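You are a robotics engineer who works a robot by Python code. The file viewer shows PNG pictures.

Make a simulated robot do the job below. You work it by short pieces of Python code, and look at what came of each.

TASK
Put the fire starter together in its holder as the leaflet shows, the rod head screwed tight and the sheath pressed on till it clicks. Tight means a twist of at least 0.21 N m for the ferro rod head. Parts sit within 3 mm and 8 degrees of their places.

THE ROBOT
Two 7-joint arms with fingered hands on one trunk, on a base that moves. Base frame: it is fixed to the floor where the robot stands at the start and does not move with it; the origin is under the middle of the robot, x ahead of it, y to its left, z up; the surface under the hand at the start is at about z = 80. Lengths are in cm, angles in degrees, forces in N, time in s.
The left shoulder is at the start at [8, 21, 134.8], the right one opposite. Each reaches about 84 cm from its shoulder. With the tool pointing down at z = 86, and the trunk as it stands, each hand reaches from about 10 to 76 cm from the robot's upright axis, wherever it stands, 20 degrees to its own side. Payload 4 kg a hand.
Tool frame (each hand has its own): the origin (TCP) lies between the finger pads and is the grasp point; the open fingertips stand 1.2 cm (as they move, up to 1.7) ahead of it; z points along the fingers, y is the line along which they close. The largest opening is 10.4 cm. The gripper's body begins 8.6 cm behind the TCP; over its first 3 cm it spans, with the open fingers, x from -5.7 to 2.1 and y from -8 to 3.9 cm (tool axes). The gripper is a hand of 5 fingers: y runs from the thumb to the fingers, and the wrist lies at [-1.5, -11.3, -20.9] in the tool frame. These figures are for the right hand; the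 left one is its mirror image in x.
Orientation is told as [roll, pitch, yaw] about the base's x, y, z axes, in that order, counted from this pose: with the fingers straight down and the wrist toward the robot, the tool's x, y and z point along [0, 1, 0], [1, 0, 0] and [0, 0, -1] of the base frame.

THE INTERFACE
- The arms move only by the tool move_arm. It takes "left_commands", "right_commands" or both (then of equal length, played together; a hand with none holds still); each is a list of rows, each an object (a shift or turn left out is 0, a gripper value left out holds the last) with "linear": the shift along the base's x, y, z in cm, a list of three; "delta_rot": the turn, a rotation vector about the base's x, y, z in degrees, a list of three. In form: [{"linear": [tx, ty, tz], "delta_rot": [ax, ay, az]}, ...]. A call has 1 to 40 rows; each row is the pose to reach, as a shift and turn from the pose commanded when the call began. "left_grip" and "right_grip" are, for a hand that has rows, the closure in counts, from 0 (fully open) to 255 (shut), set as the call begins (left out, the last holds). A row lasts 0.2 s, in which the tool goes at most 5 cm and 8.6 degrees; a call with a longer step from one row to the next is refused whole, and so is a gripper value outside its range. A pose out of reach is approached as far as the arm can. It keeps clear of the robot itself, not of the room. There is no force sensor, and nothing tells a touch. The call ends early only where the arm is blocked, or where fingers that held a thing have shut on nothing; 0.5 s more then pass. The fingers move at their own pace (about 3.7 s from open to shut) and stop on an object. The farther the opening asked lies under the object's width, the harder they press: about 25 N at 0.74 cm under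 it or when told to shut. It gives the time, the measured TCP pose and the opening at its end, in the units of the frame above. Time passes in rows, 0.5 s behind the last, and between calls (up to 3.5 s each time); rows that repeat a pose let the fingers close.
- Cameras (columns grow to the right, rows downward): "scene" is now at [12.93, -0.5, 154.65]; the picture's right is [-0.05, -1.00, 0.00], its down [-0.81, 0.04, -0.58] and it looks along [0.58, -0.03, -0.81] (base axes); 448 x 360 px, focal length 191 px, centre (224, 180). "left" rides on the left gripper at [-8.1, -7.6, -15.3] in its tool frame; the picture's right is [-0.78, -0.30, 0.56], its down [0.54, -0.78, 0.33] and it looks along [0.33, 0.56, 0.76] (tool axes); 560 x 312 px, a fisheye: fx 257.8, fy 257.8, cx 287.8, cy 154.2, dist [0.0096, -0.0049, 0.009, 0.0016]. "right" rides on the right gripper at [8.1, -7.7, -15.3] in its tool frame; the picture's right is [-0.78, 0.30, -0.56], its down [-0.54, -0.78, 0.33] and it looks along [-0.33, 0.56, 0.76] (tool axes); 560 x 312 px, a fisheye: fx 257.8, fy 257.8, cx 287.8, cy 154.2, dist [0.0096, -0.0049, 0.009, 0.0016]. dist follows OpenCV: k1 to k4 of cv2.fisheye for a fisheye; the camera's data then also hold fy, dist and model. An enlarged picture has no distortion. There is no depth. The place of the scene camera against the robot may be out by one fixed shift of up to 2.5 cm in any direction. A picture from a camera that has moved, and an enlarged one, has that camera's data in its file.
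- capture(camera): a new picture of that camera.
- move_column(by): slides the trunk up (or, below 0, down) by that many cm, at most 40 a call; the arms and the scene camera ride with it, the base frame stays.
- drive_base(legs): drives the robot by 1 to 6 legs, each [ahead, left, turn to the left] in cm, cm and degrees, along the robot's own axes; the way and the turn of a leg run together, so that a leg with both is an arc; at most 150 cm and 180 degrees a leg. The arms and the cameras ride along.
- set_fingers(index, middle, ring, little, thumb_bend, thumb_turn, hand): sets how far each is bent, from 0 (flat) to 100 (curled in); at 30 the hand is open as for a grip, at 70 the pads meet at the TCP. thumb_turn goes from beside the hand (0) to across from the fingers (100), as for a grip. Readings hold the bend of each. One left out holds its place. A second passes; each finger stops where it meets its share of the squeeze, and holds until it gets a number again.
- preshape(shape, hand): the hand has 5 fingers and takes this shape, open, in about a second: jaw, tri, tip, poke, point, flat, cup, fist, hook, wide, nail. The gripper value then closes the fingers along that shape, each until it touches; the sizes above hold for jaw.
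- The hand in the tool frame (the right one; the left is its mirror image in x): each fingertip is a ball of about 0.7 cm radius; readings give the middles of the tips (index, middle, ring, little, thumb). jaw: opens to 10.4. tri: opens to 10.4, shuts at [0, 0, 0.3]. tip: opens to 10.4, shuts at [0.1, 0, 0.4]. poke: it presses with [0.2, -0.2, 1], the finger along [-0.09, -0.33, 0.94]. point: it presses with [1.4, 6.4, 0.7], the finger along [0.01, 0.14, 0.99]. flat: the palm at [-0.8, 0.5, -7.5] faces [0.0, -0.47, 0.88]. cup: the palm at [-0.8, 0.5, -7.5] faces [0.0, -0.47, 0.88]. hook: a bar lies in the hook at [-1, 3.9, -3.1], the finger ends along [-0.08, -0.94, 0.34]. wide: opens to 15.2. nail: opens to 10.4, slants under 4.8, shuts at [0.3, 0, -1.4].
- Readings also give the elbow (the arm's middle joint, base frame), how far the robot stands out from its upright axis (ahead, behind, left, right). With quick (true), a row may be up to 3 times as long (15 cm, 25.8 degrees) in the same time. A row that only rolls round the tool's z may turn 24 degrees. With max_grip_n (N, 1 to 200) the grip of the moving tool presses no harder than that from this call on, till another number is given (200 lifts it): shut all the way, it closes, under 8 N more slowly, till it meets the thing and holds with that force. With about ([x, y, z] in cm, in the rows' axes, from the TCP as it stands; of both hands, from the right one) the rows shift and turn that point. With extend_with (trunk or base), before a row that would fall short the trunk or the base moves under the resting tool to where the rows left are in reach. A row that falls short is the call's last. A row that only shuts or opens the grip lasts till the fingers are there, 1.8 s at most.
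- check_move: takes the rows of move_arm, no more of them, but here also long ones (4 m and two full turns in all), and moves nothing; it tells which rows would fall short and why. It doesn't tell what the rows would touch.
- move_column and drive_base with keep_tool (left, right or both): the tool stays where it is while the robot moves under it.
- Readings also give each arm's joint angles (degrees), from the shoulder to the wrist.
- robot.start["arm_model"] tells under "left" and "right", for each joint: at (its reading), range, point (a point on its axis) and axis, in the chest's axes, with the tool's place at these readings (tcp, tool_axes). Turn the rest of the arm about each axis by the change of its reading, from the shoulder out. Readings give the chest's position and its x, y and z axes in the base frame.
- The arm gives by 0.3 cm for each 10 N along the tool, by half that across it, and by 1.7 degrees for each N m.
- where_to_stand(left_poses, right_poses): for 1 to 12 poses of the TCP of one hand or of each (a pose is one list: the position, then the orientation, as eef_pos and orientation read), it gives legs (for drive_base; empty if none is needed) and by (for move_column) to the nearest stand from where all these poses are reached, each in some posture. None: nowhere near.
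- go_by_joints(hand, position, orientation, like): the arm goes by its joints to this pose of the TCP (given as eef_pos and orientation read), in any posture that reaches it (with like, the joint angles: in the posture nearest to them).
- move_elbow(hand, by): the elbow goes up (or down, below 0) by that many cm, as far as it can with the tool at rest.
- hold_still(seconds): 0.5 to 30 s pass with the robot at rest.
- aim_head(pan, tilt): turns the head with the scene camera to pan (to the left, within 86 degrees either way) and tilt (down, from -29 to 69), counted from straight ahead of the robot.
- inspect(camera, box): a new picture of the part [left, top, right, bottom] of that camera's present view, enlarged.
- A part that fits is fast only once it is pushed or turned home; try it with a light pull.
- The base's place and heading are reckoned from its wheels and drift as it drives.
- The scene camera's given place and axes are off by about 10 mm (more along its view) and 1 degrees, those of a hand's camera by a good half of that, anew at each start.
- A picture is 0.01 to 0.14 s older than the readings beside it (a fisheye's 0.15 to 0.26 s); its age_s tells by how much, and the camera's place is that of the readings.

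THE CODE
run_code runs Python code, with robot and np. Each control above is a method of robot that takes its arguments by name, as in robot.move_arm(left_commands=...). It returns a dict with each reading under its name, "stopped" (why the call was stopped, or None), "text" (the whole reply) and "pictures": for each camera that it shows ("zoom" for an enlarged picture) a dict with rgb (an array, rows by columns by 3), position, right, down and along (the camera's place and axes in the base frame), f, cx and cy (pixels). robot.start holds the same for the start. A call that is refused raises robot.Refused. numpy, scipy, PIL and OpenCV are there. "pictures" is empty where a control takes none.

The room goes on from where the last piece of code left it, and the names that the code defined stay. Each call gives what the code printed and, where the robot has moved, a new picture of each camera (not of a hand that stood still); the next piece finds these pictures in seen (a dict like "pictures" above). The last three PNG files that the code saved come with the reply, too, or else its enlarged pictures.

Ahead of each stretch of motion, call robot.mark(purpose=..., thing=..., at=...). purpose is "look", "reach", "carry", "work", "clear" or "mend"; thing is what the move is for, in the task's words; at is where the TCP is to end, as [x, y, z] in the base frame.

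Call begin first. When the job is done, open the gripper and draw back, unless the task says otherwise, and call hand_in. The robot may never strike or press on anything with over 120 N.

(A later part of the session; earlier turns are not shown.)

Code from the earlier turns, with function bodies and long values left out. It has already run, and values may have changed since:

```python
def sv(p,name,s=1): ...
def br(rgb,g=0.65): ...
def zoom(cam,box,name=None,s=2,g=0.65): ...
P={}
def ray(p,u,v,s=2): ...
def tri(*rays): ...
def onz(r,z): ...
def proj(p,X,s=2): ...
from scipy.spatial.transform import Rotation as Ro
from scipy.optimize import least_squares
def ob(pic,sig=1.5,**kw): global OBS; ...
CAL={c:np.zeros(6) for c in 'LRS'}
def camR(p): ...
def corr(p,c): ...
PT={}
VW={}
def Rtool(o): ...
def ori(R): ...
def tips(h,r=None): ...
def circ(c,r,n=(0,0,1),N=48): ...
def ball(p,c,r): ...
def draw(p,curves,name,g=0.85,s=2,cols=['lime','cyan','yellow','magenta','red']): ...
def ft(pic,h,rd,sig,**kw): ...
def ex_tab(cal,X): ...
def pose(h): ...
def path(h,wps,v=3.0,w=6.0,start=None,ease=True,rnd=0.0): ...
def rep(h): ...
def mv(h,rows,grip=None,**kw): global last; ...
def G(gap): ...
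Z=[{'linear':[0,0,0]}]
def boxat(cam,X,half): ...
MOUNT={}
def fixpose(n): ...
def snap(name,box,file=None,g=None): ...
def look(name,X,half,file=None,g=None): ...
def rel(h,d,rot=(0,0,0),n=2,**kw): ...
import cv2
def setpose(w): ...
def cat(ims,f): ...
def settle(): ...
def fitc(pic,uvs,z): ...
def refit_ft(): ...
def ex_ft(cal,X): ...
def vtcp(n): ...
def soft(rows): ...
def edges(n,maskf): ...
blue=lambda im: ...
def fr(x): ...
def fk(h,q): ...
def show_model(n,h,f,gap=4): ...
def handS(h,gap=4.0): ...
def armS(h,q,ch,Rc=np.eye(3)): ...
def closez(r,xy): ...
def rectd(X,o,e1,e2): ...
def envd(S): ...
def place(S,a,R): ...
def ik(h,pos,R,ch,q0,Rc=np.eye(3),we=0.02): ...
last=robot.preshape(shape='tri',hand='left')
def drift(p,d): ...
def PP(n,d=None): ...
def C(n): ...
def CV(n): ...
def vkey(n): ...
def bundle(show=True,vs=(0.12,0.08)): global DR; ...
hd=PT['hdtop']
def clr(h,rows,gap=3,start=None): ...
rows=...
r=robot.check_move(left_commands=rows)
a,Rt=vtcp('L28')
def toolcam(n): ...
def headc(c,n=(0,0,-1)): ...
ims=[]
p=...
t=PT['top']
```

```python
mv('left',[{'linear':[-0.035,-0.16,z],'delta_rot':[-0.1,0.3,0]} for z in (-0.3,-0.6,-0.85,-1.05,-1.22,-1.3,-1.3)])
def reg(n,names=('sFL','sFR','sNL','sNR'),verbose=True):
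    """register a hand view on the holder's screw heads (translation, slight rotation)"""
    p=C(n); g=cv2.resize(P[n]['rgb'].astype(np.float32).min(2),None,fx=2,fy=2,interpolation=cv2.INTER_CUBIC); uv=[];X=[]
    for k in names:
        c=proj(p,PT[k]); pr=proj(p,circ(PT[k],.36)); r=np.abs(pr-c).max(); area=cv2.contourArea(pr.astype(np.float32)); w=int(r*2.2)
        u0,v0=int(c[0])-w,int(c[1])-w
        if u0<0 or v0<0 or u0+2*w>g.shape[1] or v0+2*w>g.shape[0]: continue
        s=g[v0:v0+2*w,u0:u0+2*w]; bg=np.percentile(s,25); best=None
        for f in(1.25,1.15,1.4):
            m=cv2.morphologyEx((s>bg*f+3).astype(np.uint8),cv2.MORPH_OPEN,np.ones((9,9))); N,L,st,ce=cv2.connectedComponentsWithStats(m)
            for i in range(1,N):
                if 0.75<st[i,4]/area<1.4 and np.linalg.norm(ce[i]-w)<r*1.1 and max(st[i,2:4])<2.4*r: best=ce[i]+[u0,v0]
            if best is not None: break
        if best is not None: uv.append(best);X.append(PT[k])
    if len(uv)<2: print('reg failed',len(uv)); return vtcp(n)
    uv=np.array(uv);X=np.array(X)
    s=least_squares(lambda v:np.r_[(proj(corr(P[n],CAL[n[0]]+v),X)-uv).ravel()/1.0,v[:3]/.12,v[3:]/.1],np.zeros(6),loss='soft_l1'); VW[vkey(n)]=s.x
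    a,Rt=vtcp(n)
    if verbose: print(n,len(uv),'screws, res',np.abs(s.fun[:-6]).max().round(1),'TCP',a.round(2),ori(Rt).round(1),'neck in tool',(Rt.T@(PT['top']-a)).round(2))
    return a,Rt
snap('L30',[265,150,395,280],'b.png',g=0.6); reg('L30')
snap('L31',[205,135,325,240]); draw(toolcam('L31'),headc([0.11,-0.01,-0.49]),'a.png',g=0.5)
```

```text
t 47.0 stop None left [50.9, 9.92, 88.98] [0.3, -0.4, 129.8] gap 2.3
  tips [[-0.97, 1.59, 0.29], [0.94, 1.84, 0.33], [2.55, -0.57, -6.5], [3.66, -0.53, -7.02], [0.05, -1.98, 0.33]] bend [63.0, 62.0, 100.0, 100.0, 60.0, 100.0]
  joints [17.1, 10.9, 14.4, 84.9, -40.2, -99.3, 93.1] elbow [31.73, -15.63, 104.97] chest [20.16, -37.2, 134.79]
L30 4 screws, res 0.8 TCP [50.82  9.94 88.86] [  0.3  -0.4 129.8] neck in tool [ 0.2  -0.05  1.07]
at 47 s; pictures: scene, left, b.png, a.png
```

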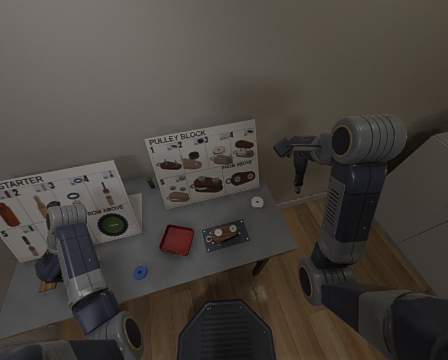

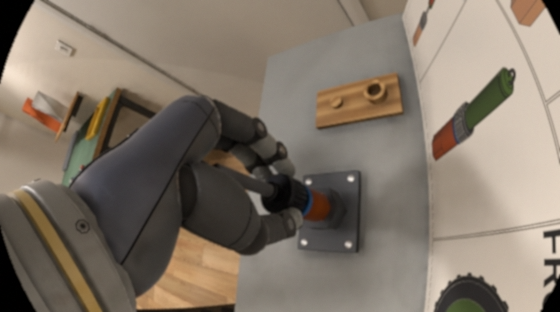

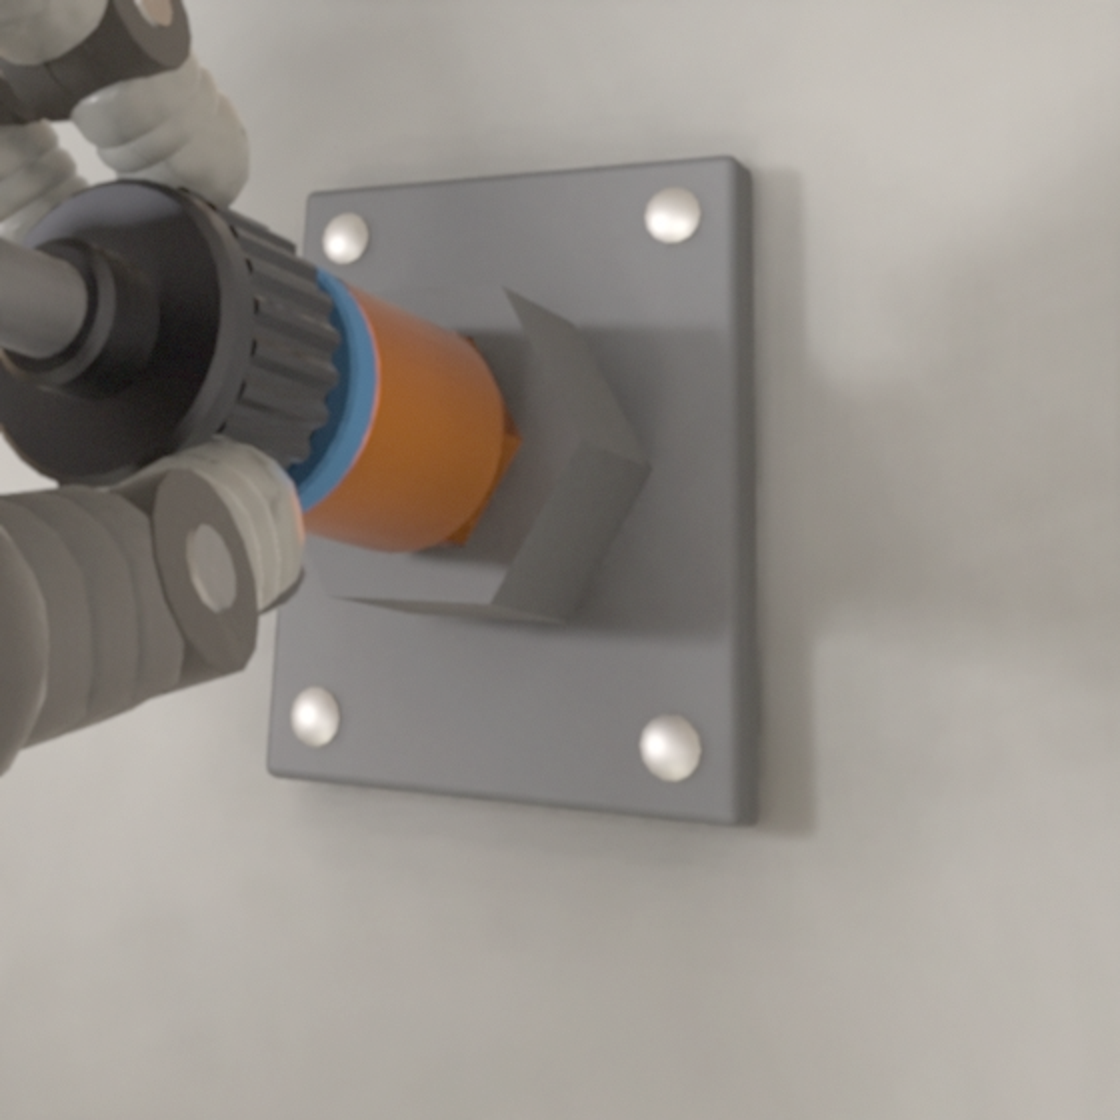

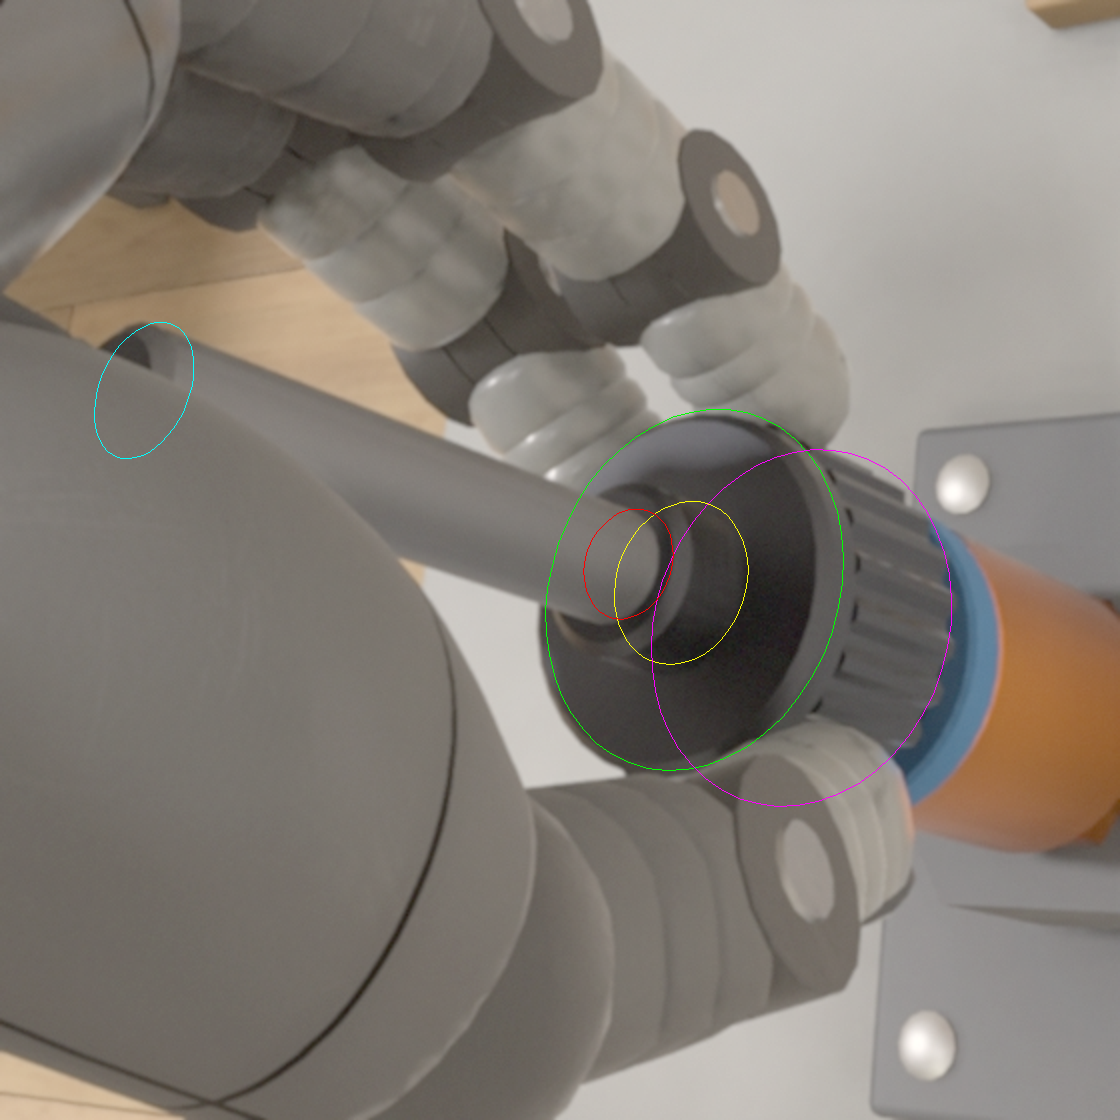

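```python
def turn(ang,dz=0,c=(0.11,-0.03),step=8.5,dxy=(0,0),hold=1):
    R=pose('left')[1]; off=R@np.array([c[0],c[1],0]); n=int(np.ceil(abs(ang)/step))+1
    wt=np.ones(n); wt[0]=wt[-1]=0.5; ks=np.cumsum(wt)/wt.sum(); rows=[]
    for k in ks:
        d=off-Ro.from_euler('z',ang*k,degrees=True).apply(off)+k*np.array([dxy[0],dxy[1],dz])
        rows.append({'linear':d.round(3).tolist(),'delta_rot':[0,0,float(ang*k)]})
    return rows+[rows[-1]]*hold
NI=[32]
def chk(hz=-0.49):
    a_,b_='L%d'%NI[0],'L%d'%(NI[0]+1); NI[0]+=2
    snap(a_,[255,140,395,280],'b.png',g=0.6); a,Rt=reg(a_)
    snap(b_,[205,135,325,240]); t=PT['top']
    draw(CV(b_),headc([t[0],t[1],a[2]-hz],(0,0,1))+[circ(t-[0,0,1.35],1.46)],'a.png',g=0.5); print(b_,'drawn head top z',round(a[2]-hz,2))
robot.mark(purpose='work',thing='ferro rod head',at=[50.8,9.8,88.6])
mv('left',turn(-85,-0.1)); chk()
```

```text
t 49.5 stop None left [50.79, 9.77, 88.92] [0.5, -0.4, 44.9] gap 2.34
  tips [[-0.97, 1.59, 0.29], [0.93, 1.7, 0.31], [2.55, -0.57, -6.5], [3.66, -0.53, -7.02], [-0.06, -2.0, 0.23]] bend [63.0, 63.0, 100.0, 100.0, 60.0, 100.0]
  joints [20.7, -10.2, 28.2, 103.2, 6.9, -56.7, -4.2] elbow [21.48, -19.56, 105.66] chest [20.13, -37.23, 134.79]
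L32 2 screws, res 9.1 TCP [50.97  9.83 88.82] [ 0.4 -0.5 45. ] neck in tool [ 0.15 -0.24  1.03]
L33 drawn head top z 89.31
at 49 s; pictures: scene, left, b.png, a.png
```

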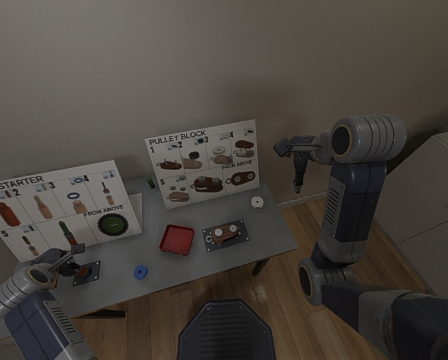

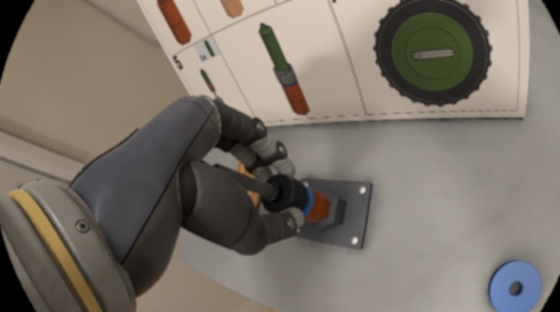

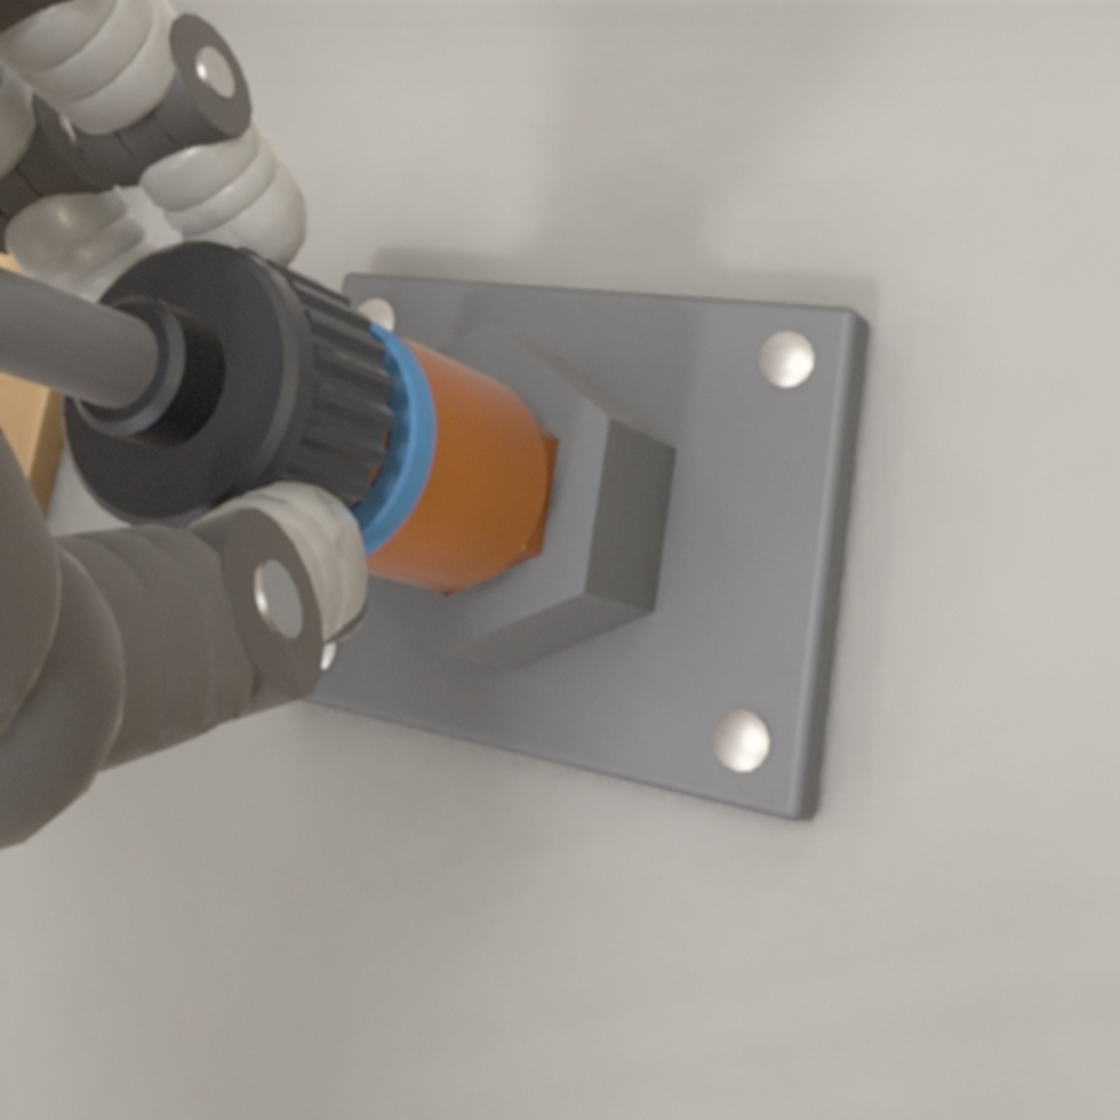

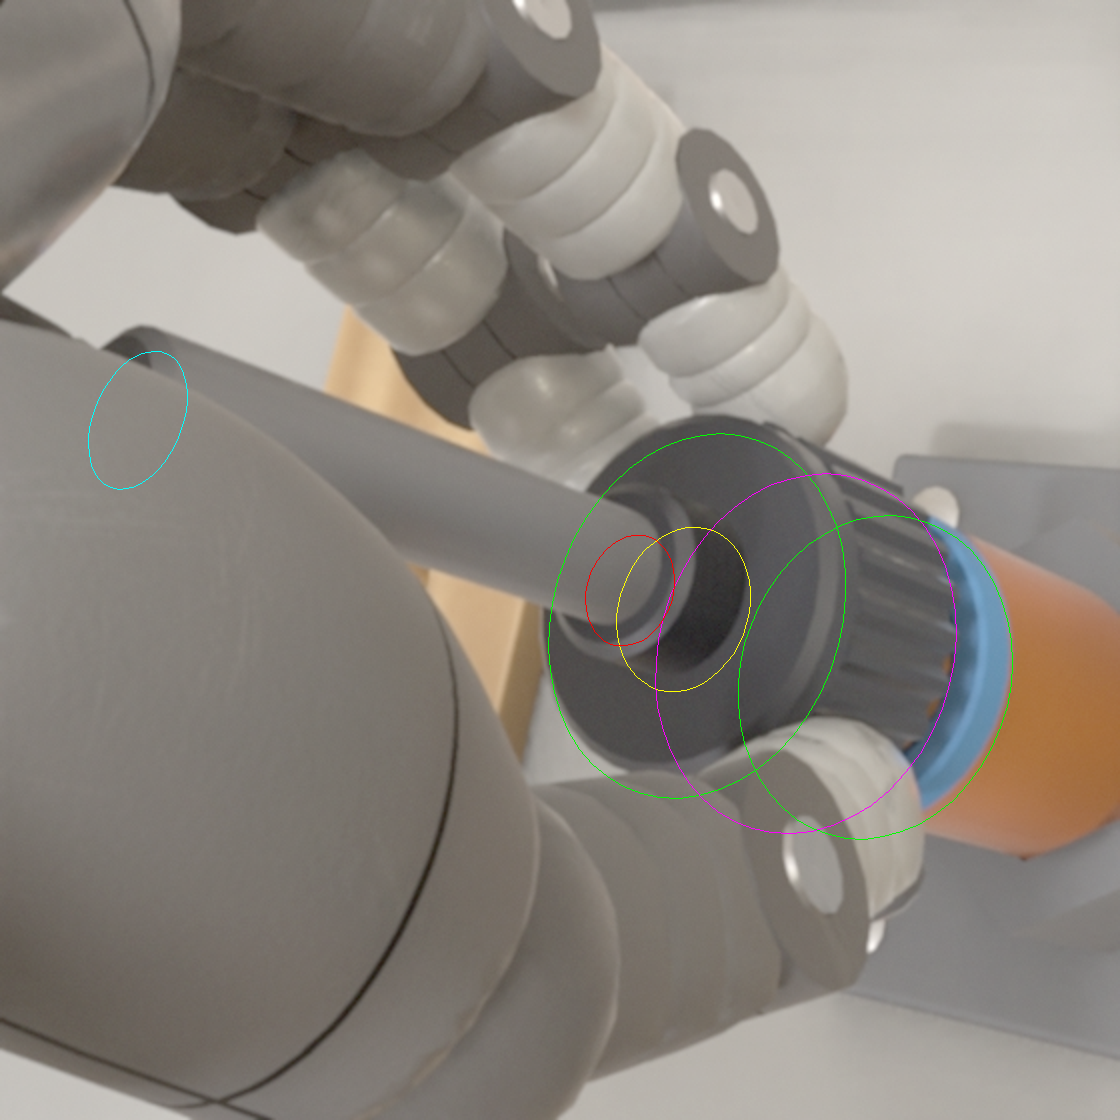

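```python
def regm(n,**kw):
    X=np.array([PT[k] for k in kw]);uv=np.array(list(kw.values()),float)
    s=least_squares(lambda v:np.r_[(proj(corr(P[n],CAL[n[0]]+v),X)-uv).ravel()/1.0,v[:3]/.12,v[3:]/.1],np.zeros(6),loss='soft_l1'); VW[vkey(n)]=s.x
    a,Rt=vtcp(n); print(n,'res',np.abs(s.fun[:-6]).max().round(1),'TCP',a.round(2),ori(Rt).round(1),'neck in tool',(Rt.T@(PT['top']-a)).round(2)); return a,Rt
a,Rt=regm('L32',sFR=(787,359),sNR=(742,740),hA=(587,592))
t=PT['top']
draw(CV('L33'),headc([t[0],t[1],89.4],(0,0,1))+[circ(t-[0,0,1.35],1.46),circ(t-[0,0,1.05],1.03)],'a.png',g=0.5)
draw(CV('L31'),headc([t[0],t[1],89.4],(0,0,1))+[circ(t-[0,0,1.35],1.46),circ(t-[0,0,1.05],1.03)],'b.png',g=0.5)
look('S16',t+[0,0,-1],20,'c.png',g=0.5)
```

```text
L32 res 5.2 TCP [50.83  9.74 88.86] [-0.2 -0.8 45.9] neck in tool [ 0.13 -0.08  1.06]
at 49 s; pictures: a.png, b.png, c.png
```

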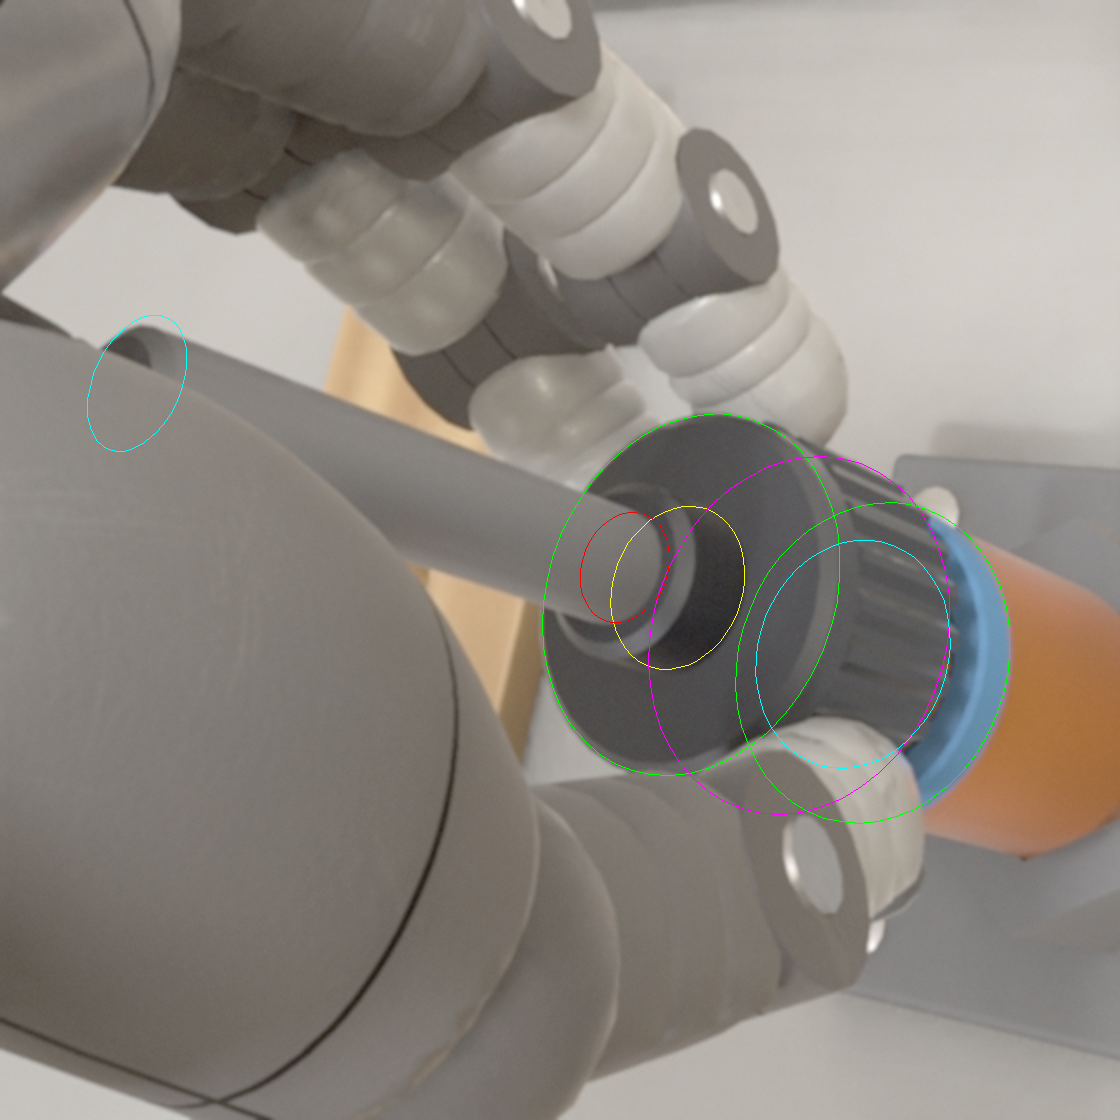

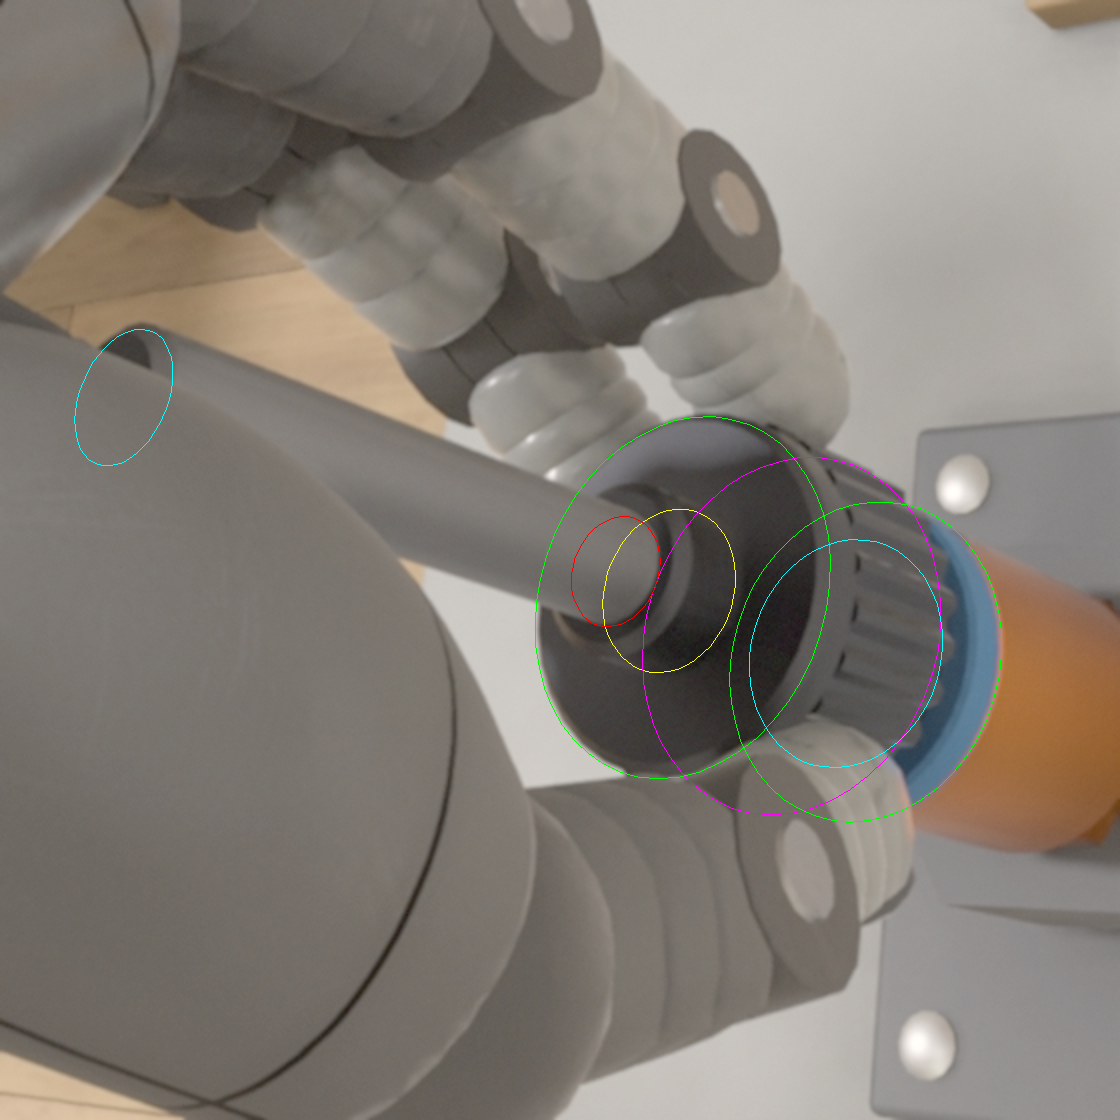

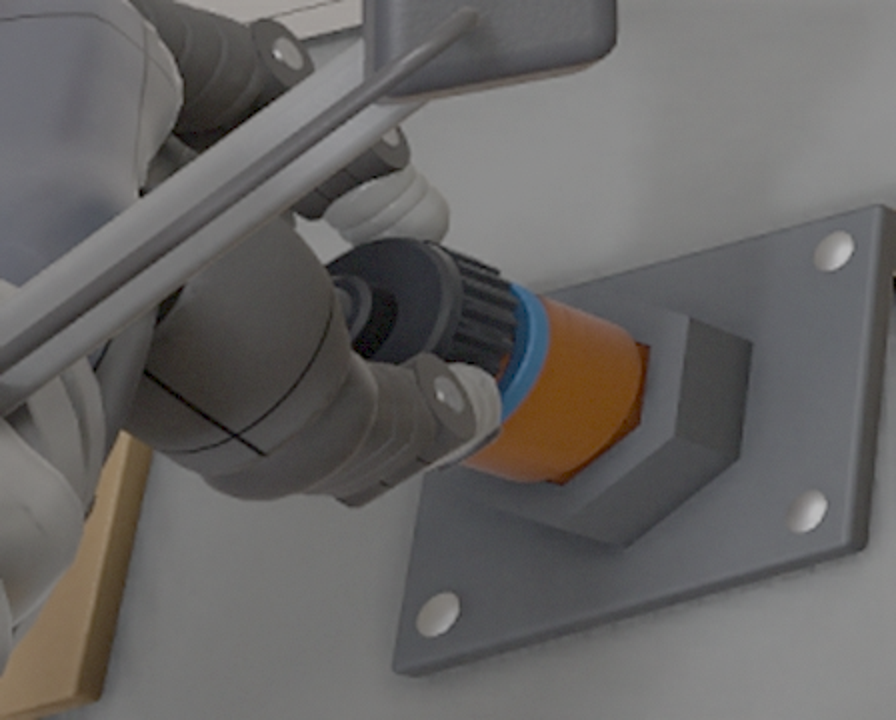

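```python
def chk(zt=None,sc=True):
    a_,b_,c_='L%d'%NI[0],'L%d'%(NI[0]+1),'S%d'%NI[0]; NI[0]+=2
    snap(a_,[255,140,395,280],'b.png',g=0.6); a,Rt=reg(a_)
    snap(b_,[205,135,325,240]); t=PT['top']; zt=zt or a[2]+0.52
    draw(CV(b_),headc([t[0],t[1],zt],(0,0,1))[:3]+[circ(t-[0,0,1.35],1.46)],'a.png',g=0.5); print(b_,'drawn head top z',round(zt,2))
    if sc: snap(c_,[52,244,102,284],'c.png',g=0.5)
mv('left',turn(-90,-0.05,step=10,hold=2)); chk()
```

```text
t 51.9 stop None left [50.72, 9.74, 88.71] [0.6, -0.7, -45.3] gap 2.25
  tips [[-0.97, 1.59, 0.29], [0.79, 1.77, 0.43], [2.55, -0.57, -6.5], [3.66, -0.53, -7.02], [0.05, -2.16, 0.33]] bend [63.0, 62.0, 100.0, 100.0, 60.0, 100.0]
  joints [40.8, 23.1, 36.7, 73.4, 20.6, -109.9, -114.6] elbow [36.55, -10.28, 106.49] chest [20.17, -37.2, 134.78]
L34 4 screws, res 1.4 TCP [50.73  9.69 88.71] [  0.4  -0.9 -45. ] neck in tool [ 0.03 -0.11  0.92]
L35 drawn head top z 89.23
at 52 s; pictures: scene, left, b.png, a.png, c.png
```

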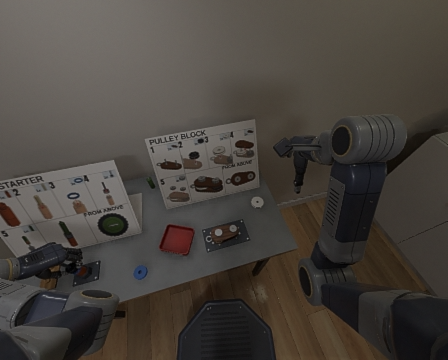

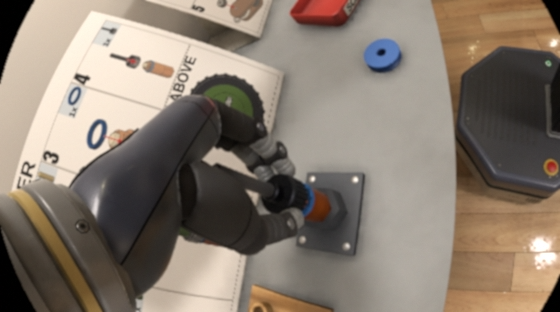

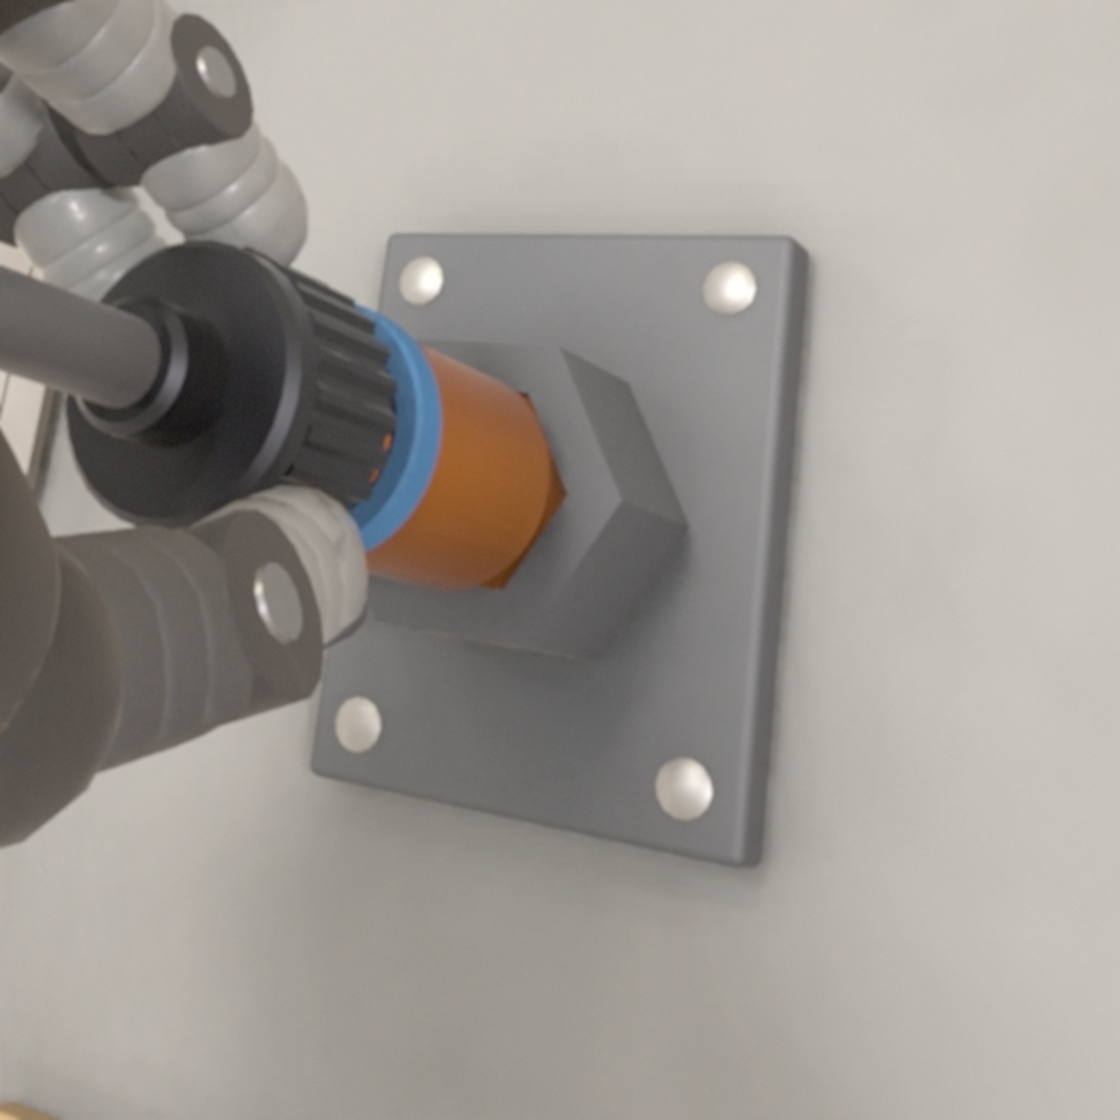

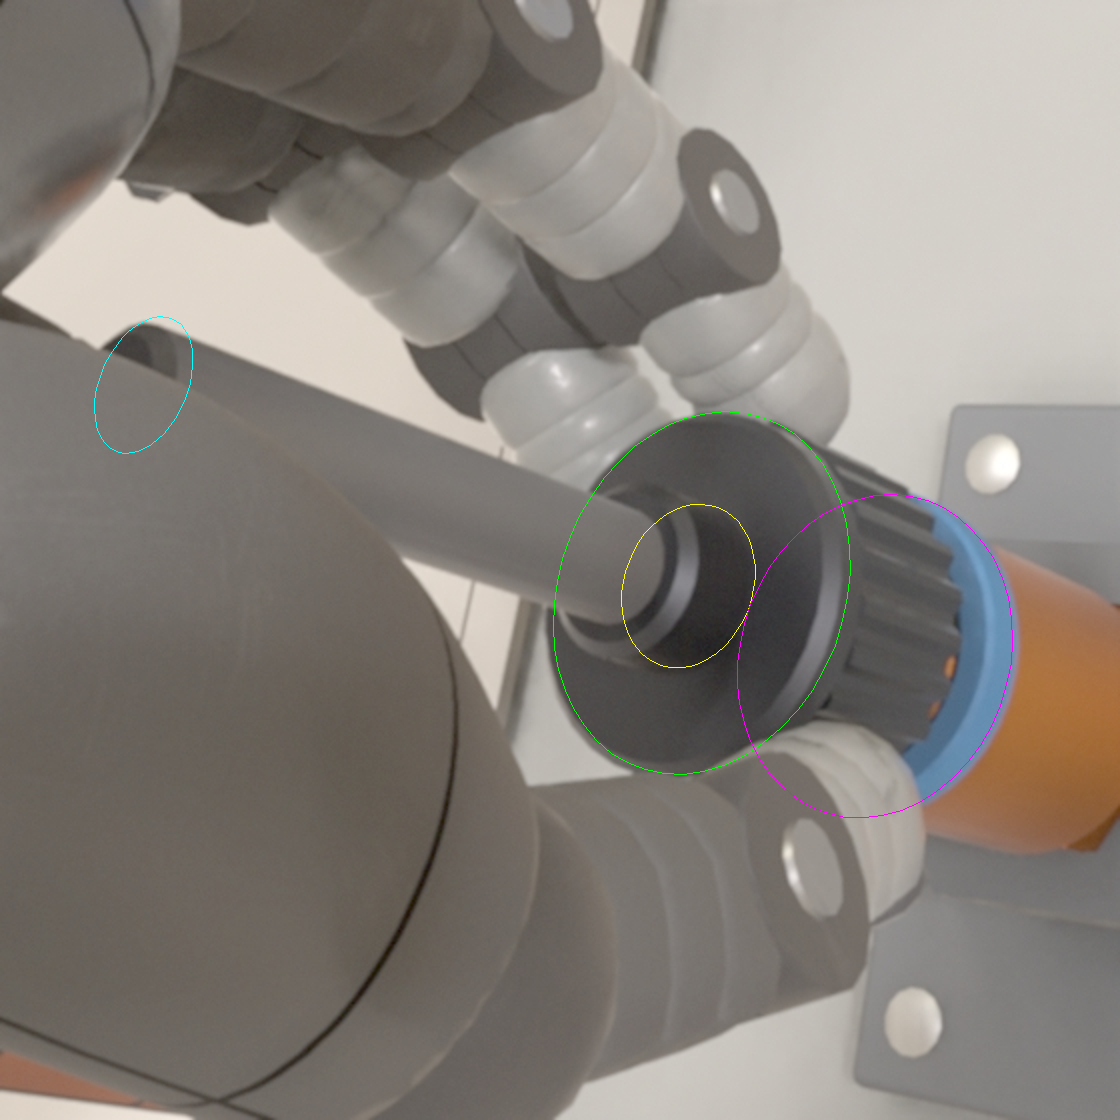

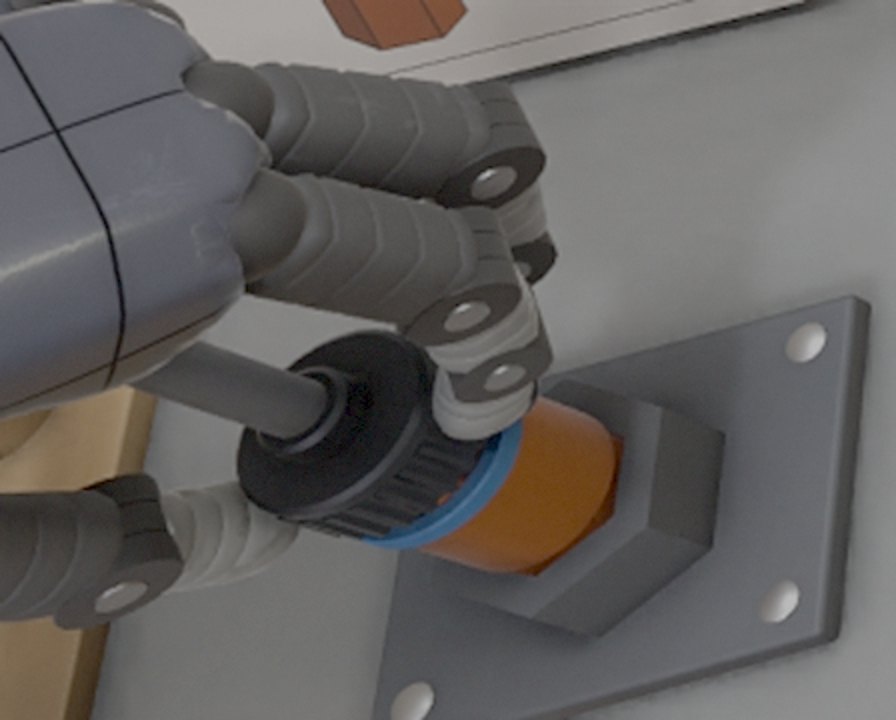

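```python
def regs(n,**kw):
    X=np.array([PT[k] for k in kw]);uv=np.array(list(kw.values()),float)
    s=least_squares(lambda v:np.r_[(proj(corr(P[n],CAL[n[0]]+v),X)-uv).ravel()/1.0,v[:3]/.12,v[3:]/.1],np.zeros(6),loss='soft_l1'); VW[vkey(n)]=s.x; print(n,'res',np.abs(s.fun[:-6]).max().round(1))
regs('S34',sFR=(806,342),sNR=(779,601),sNL=(412,703),hA=(645,528))
regs('S16',sFR=(834,250),sNR=(807,512),sNL=(437,614),hA=(672,436))
t=PT['top']
def crop(n,curves,X,s=4,w=330,g=0.45):
    p=CV(n); c=proj(p,X,s).astype(int); return draw(p,curves,None,s=s,g=g).crop((c[0]-w,c[1]-w,c[0]+w,c[1]+w))
cv=headc([t[0],t[1],89.3],(0,0,1))+[circ(t-[0,0,1.35],1.46)]
cat([crop('S16',cv,t+[0,0,1]),crop('S34',cv,t+[0,0,1])],'a.png')
print('rod foot',tri(ray(CV('S34'),290,410),ray(CV('L35'),620,566)))
snap('L36',[270,165,325,220],'b.png',g=0.5)
```

```text
S34 res 2.2
S16 res 2.0
rod foot (array([50.68,  9.84, 90.15]), [0.03, 0.03])
at 52 s; pictures: a.png, b.png
```

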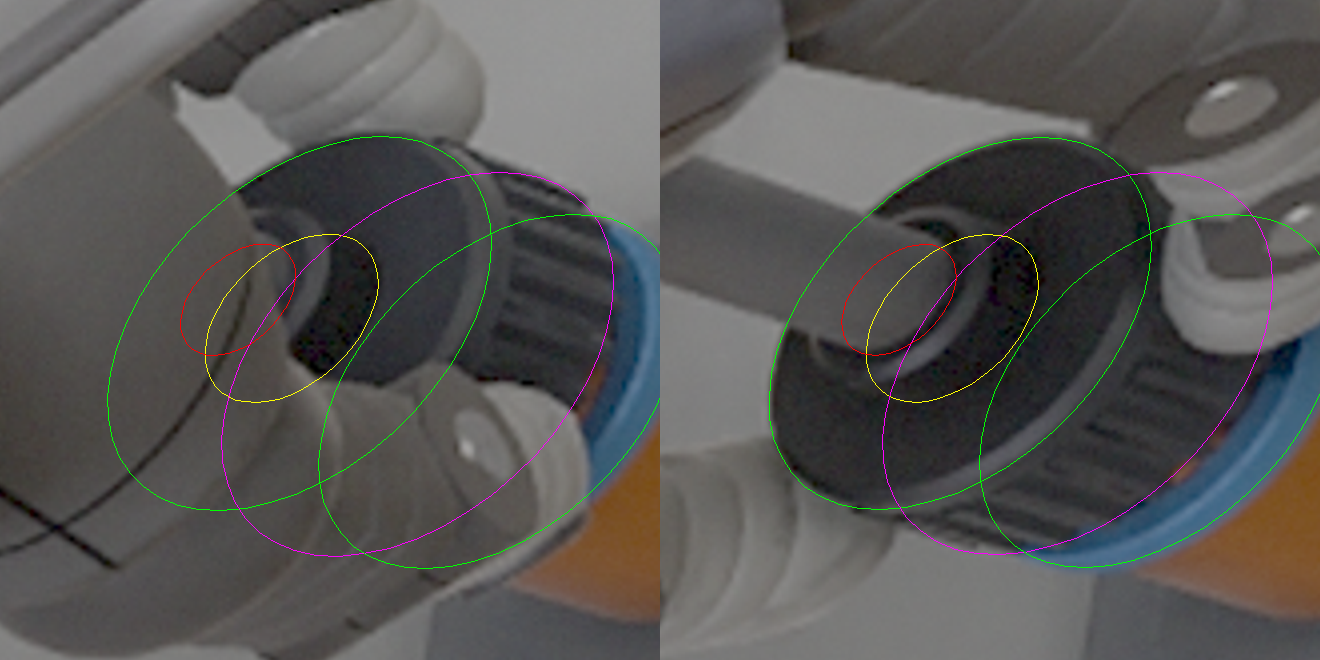

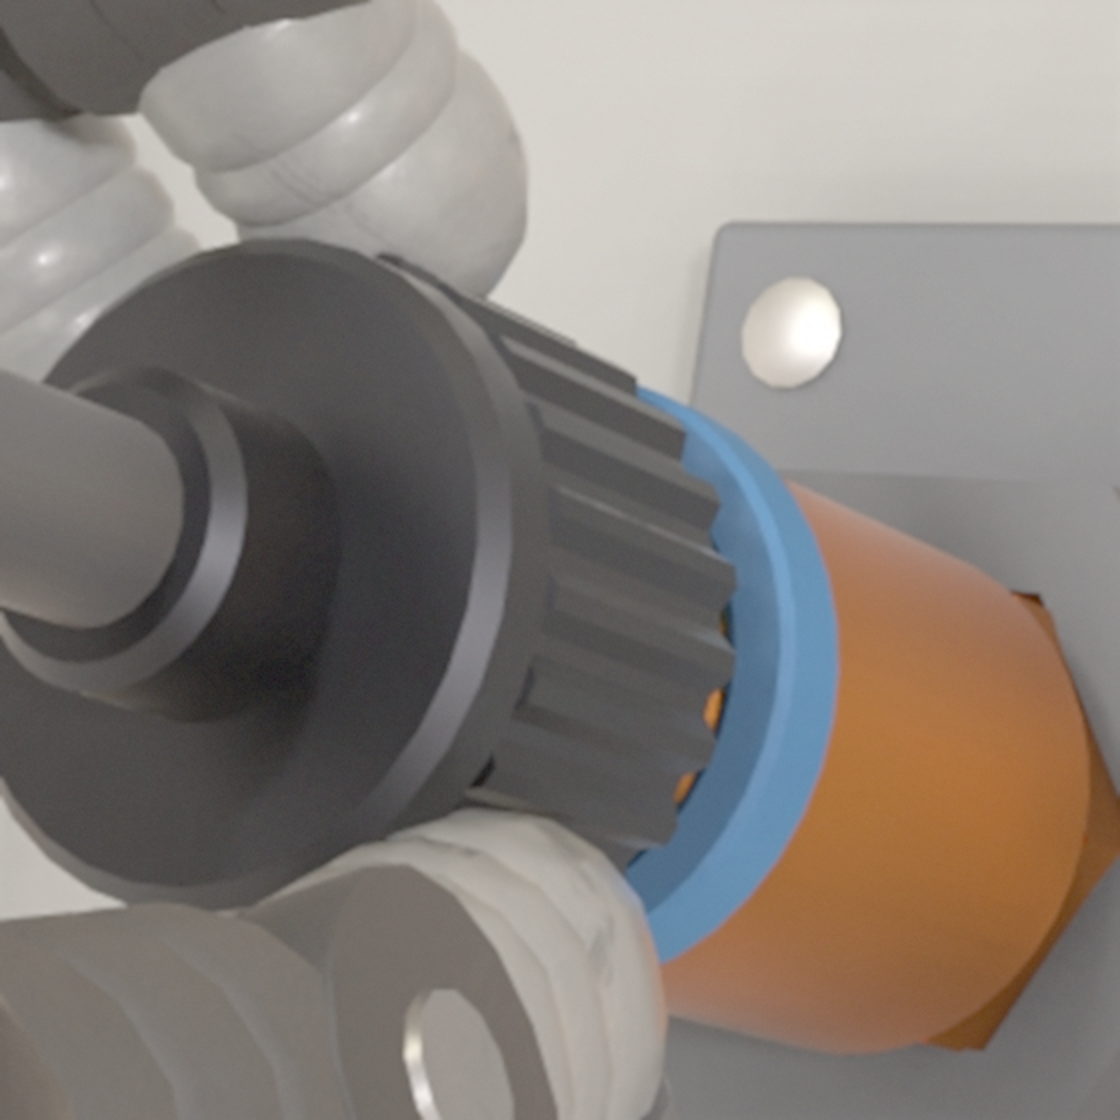

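```python
def level():
    R=pose('left')[1]; o=last['left_orientation']; return np.degrees(Ro.from_matrix(Rtool([0,0,o[2]])@R.T).as_rotvec())
lv=level()*0.8; print(lv)
mv('left',[{'linear':[0,0,-0.1],'delta_rot':(lv*.5).tolist()},{'linear':[0,0,-0.2],'delta_rot':lv.tolist()},{'linear':[0,0,-0.3],'delta_rot':lv.tolist()},{'linear':[0,0,-0.3],'delta_rot':lv.tolist()}]); chk(89.35)
```

```text
[ 0.06   0.735 -0.003]
t 52.8 stop None left [50.55, 9.74, 88.78] [0.4, 0.0, -45.4] gap 2.25
  tips [[-0.97, 1.59, 0.29], [0.75, 1.76, 0.43], [2.55, -0.57, -6.5], [3.66, -0.53, -7.02], [0.13, -2.1, 0.31]] bend [64.0, 62.0, 100.0, 100.0, 62.0, 100.0]
  joints [40.7, 23.2, 36.4, 73.3, 20.0, -109.7, -114.4] elbow [36.55, -10.28, 106.49] chest [20.14, -37.28, 134.79]
L36 4 screws, res 2.1 TCP [50.69  9.62 88.7 ] [  0.3  -0.1 -45.3] neck in tool [ 0.1  -0.12  0.91]
L37 drawn head top z 89.35
at 53 s; pictures: scene, b.png, a.png, c.png
```

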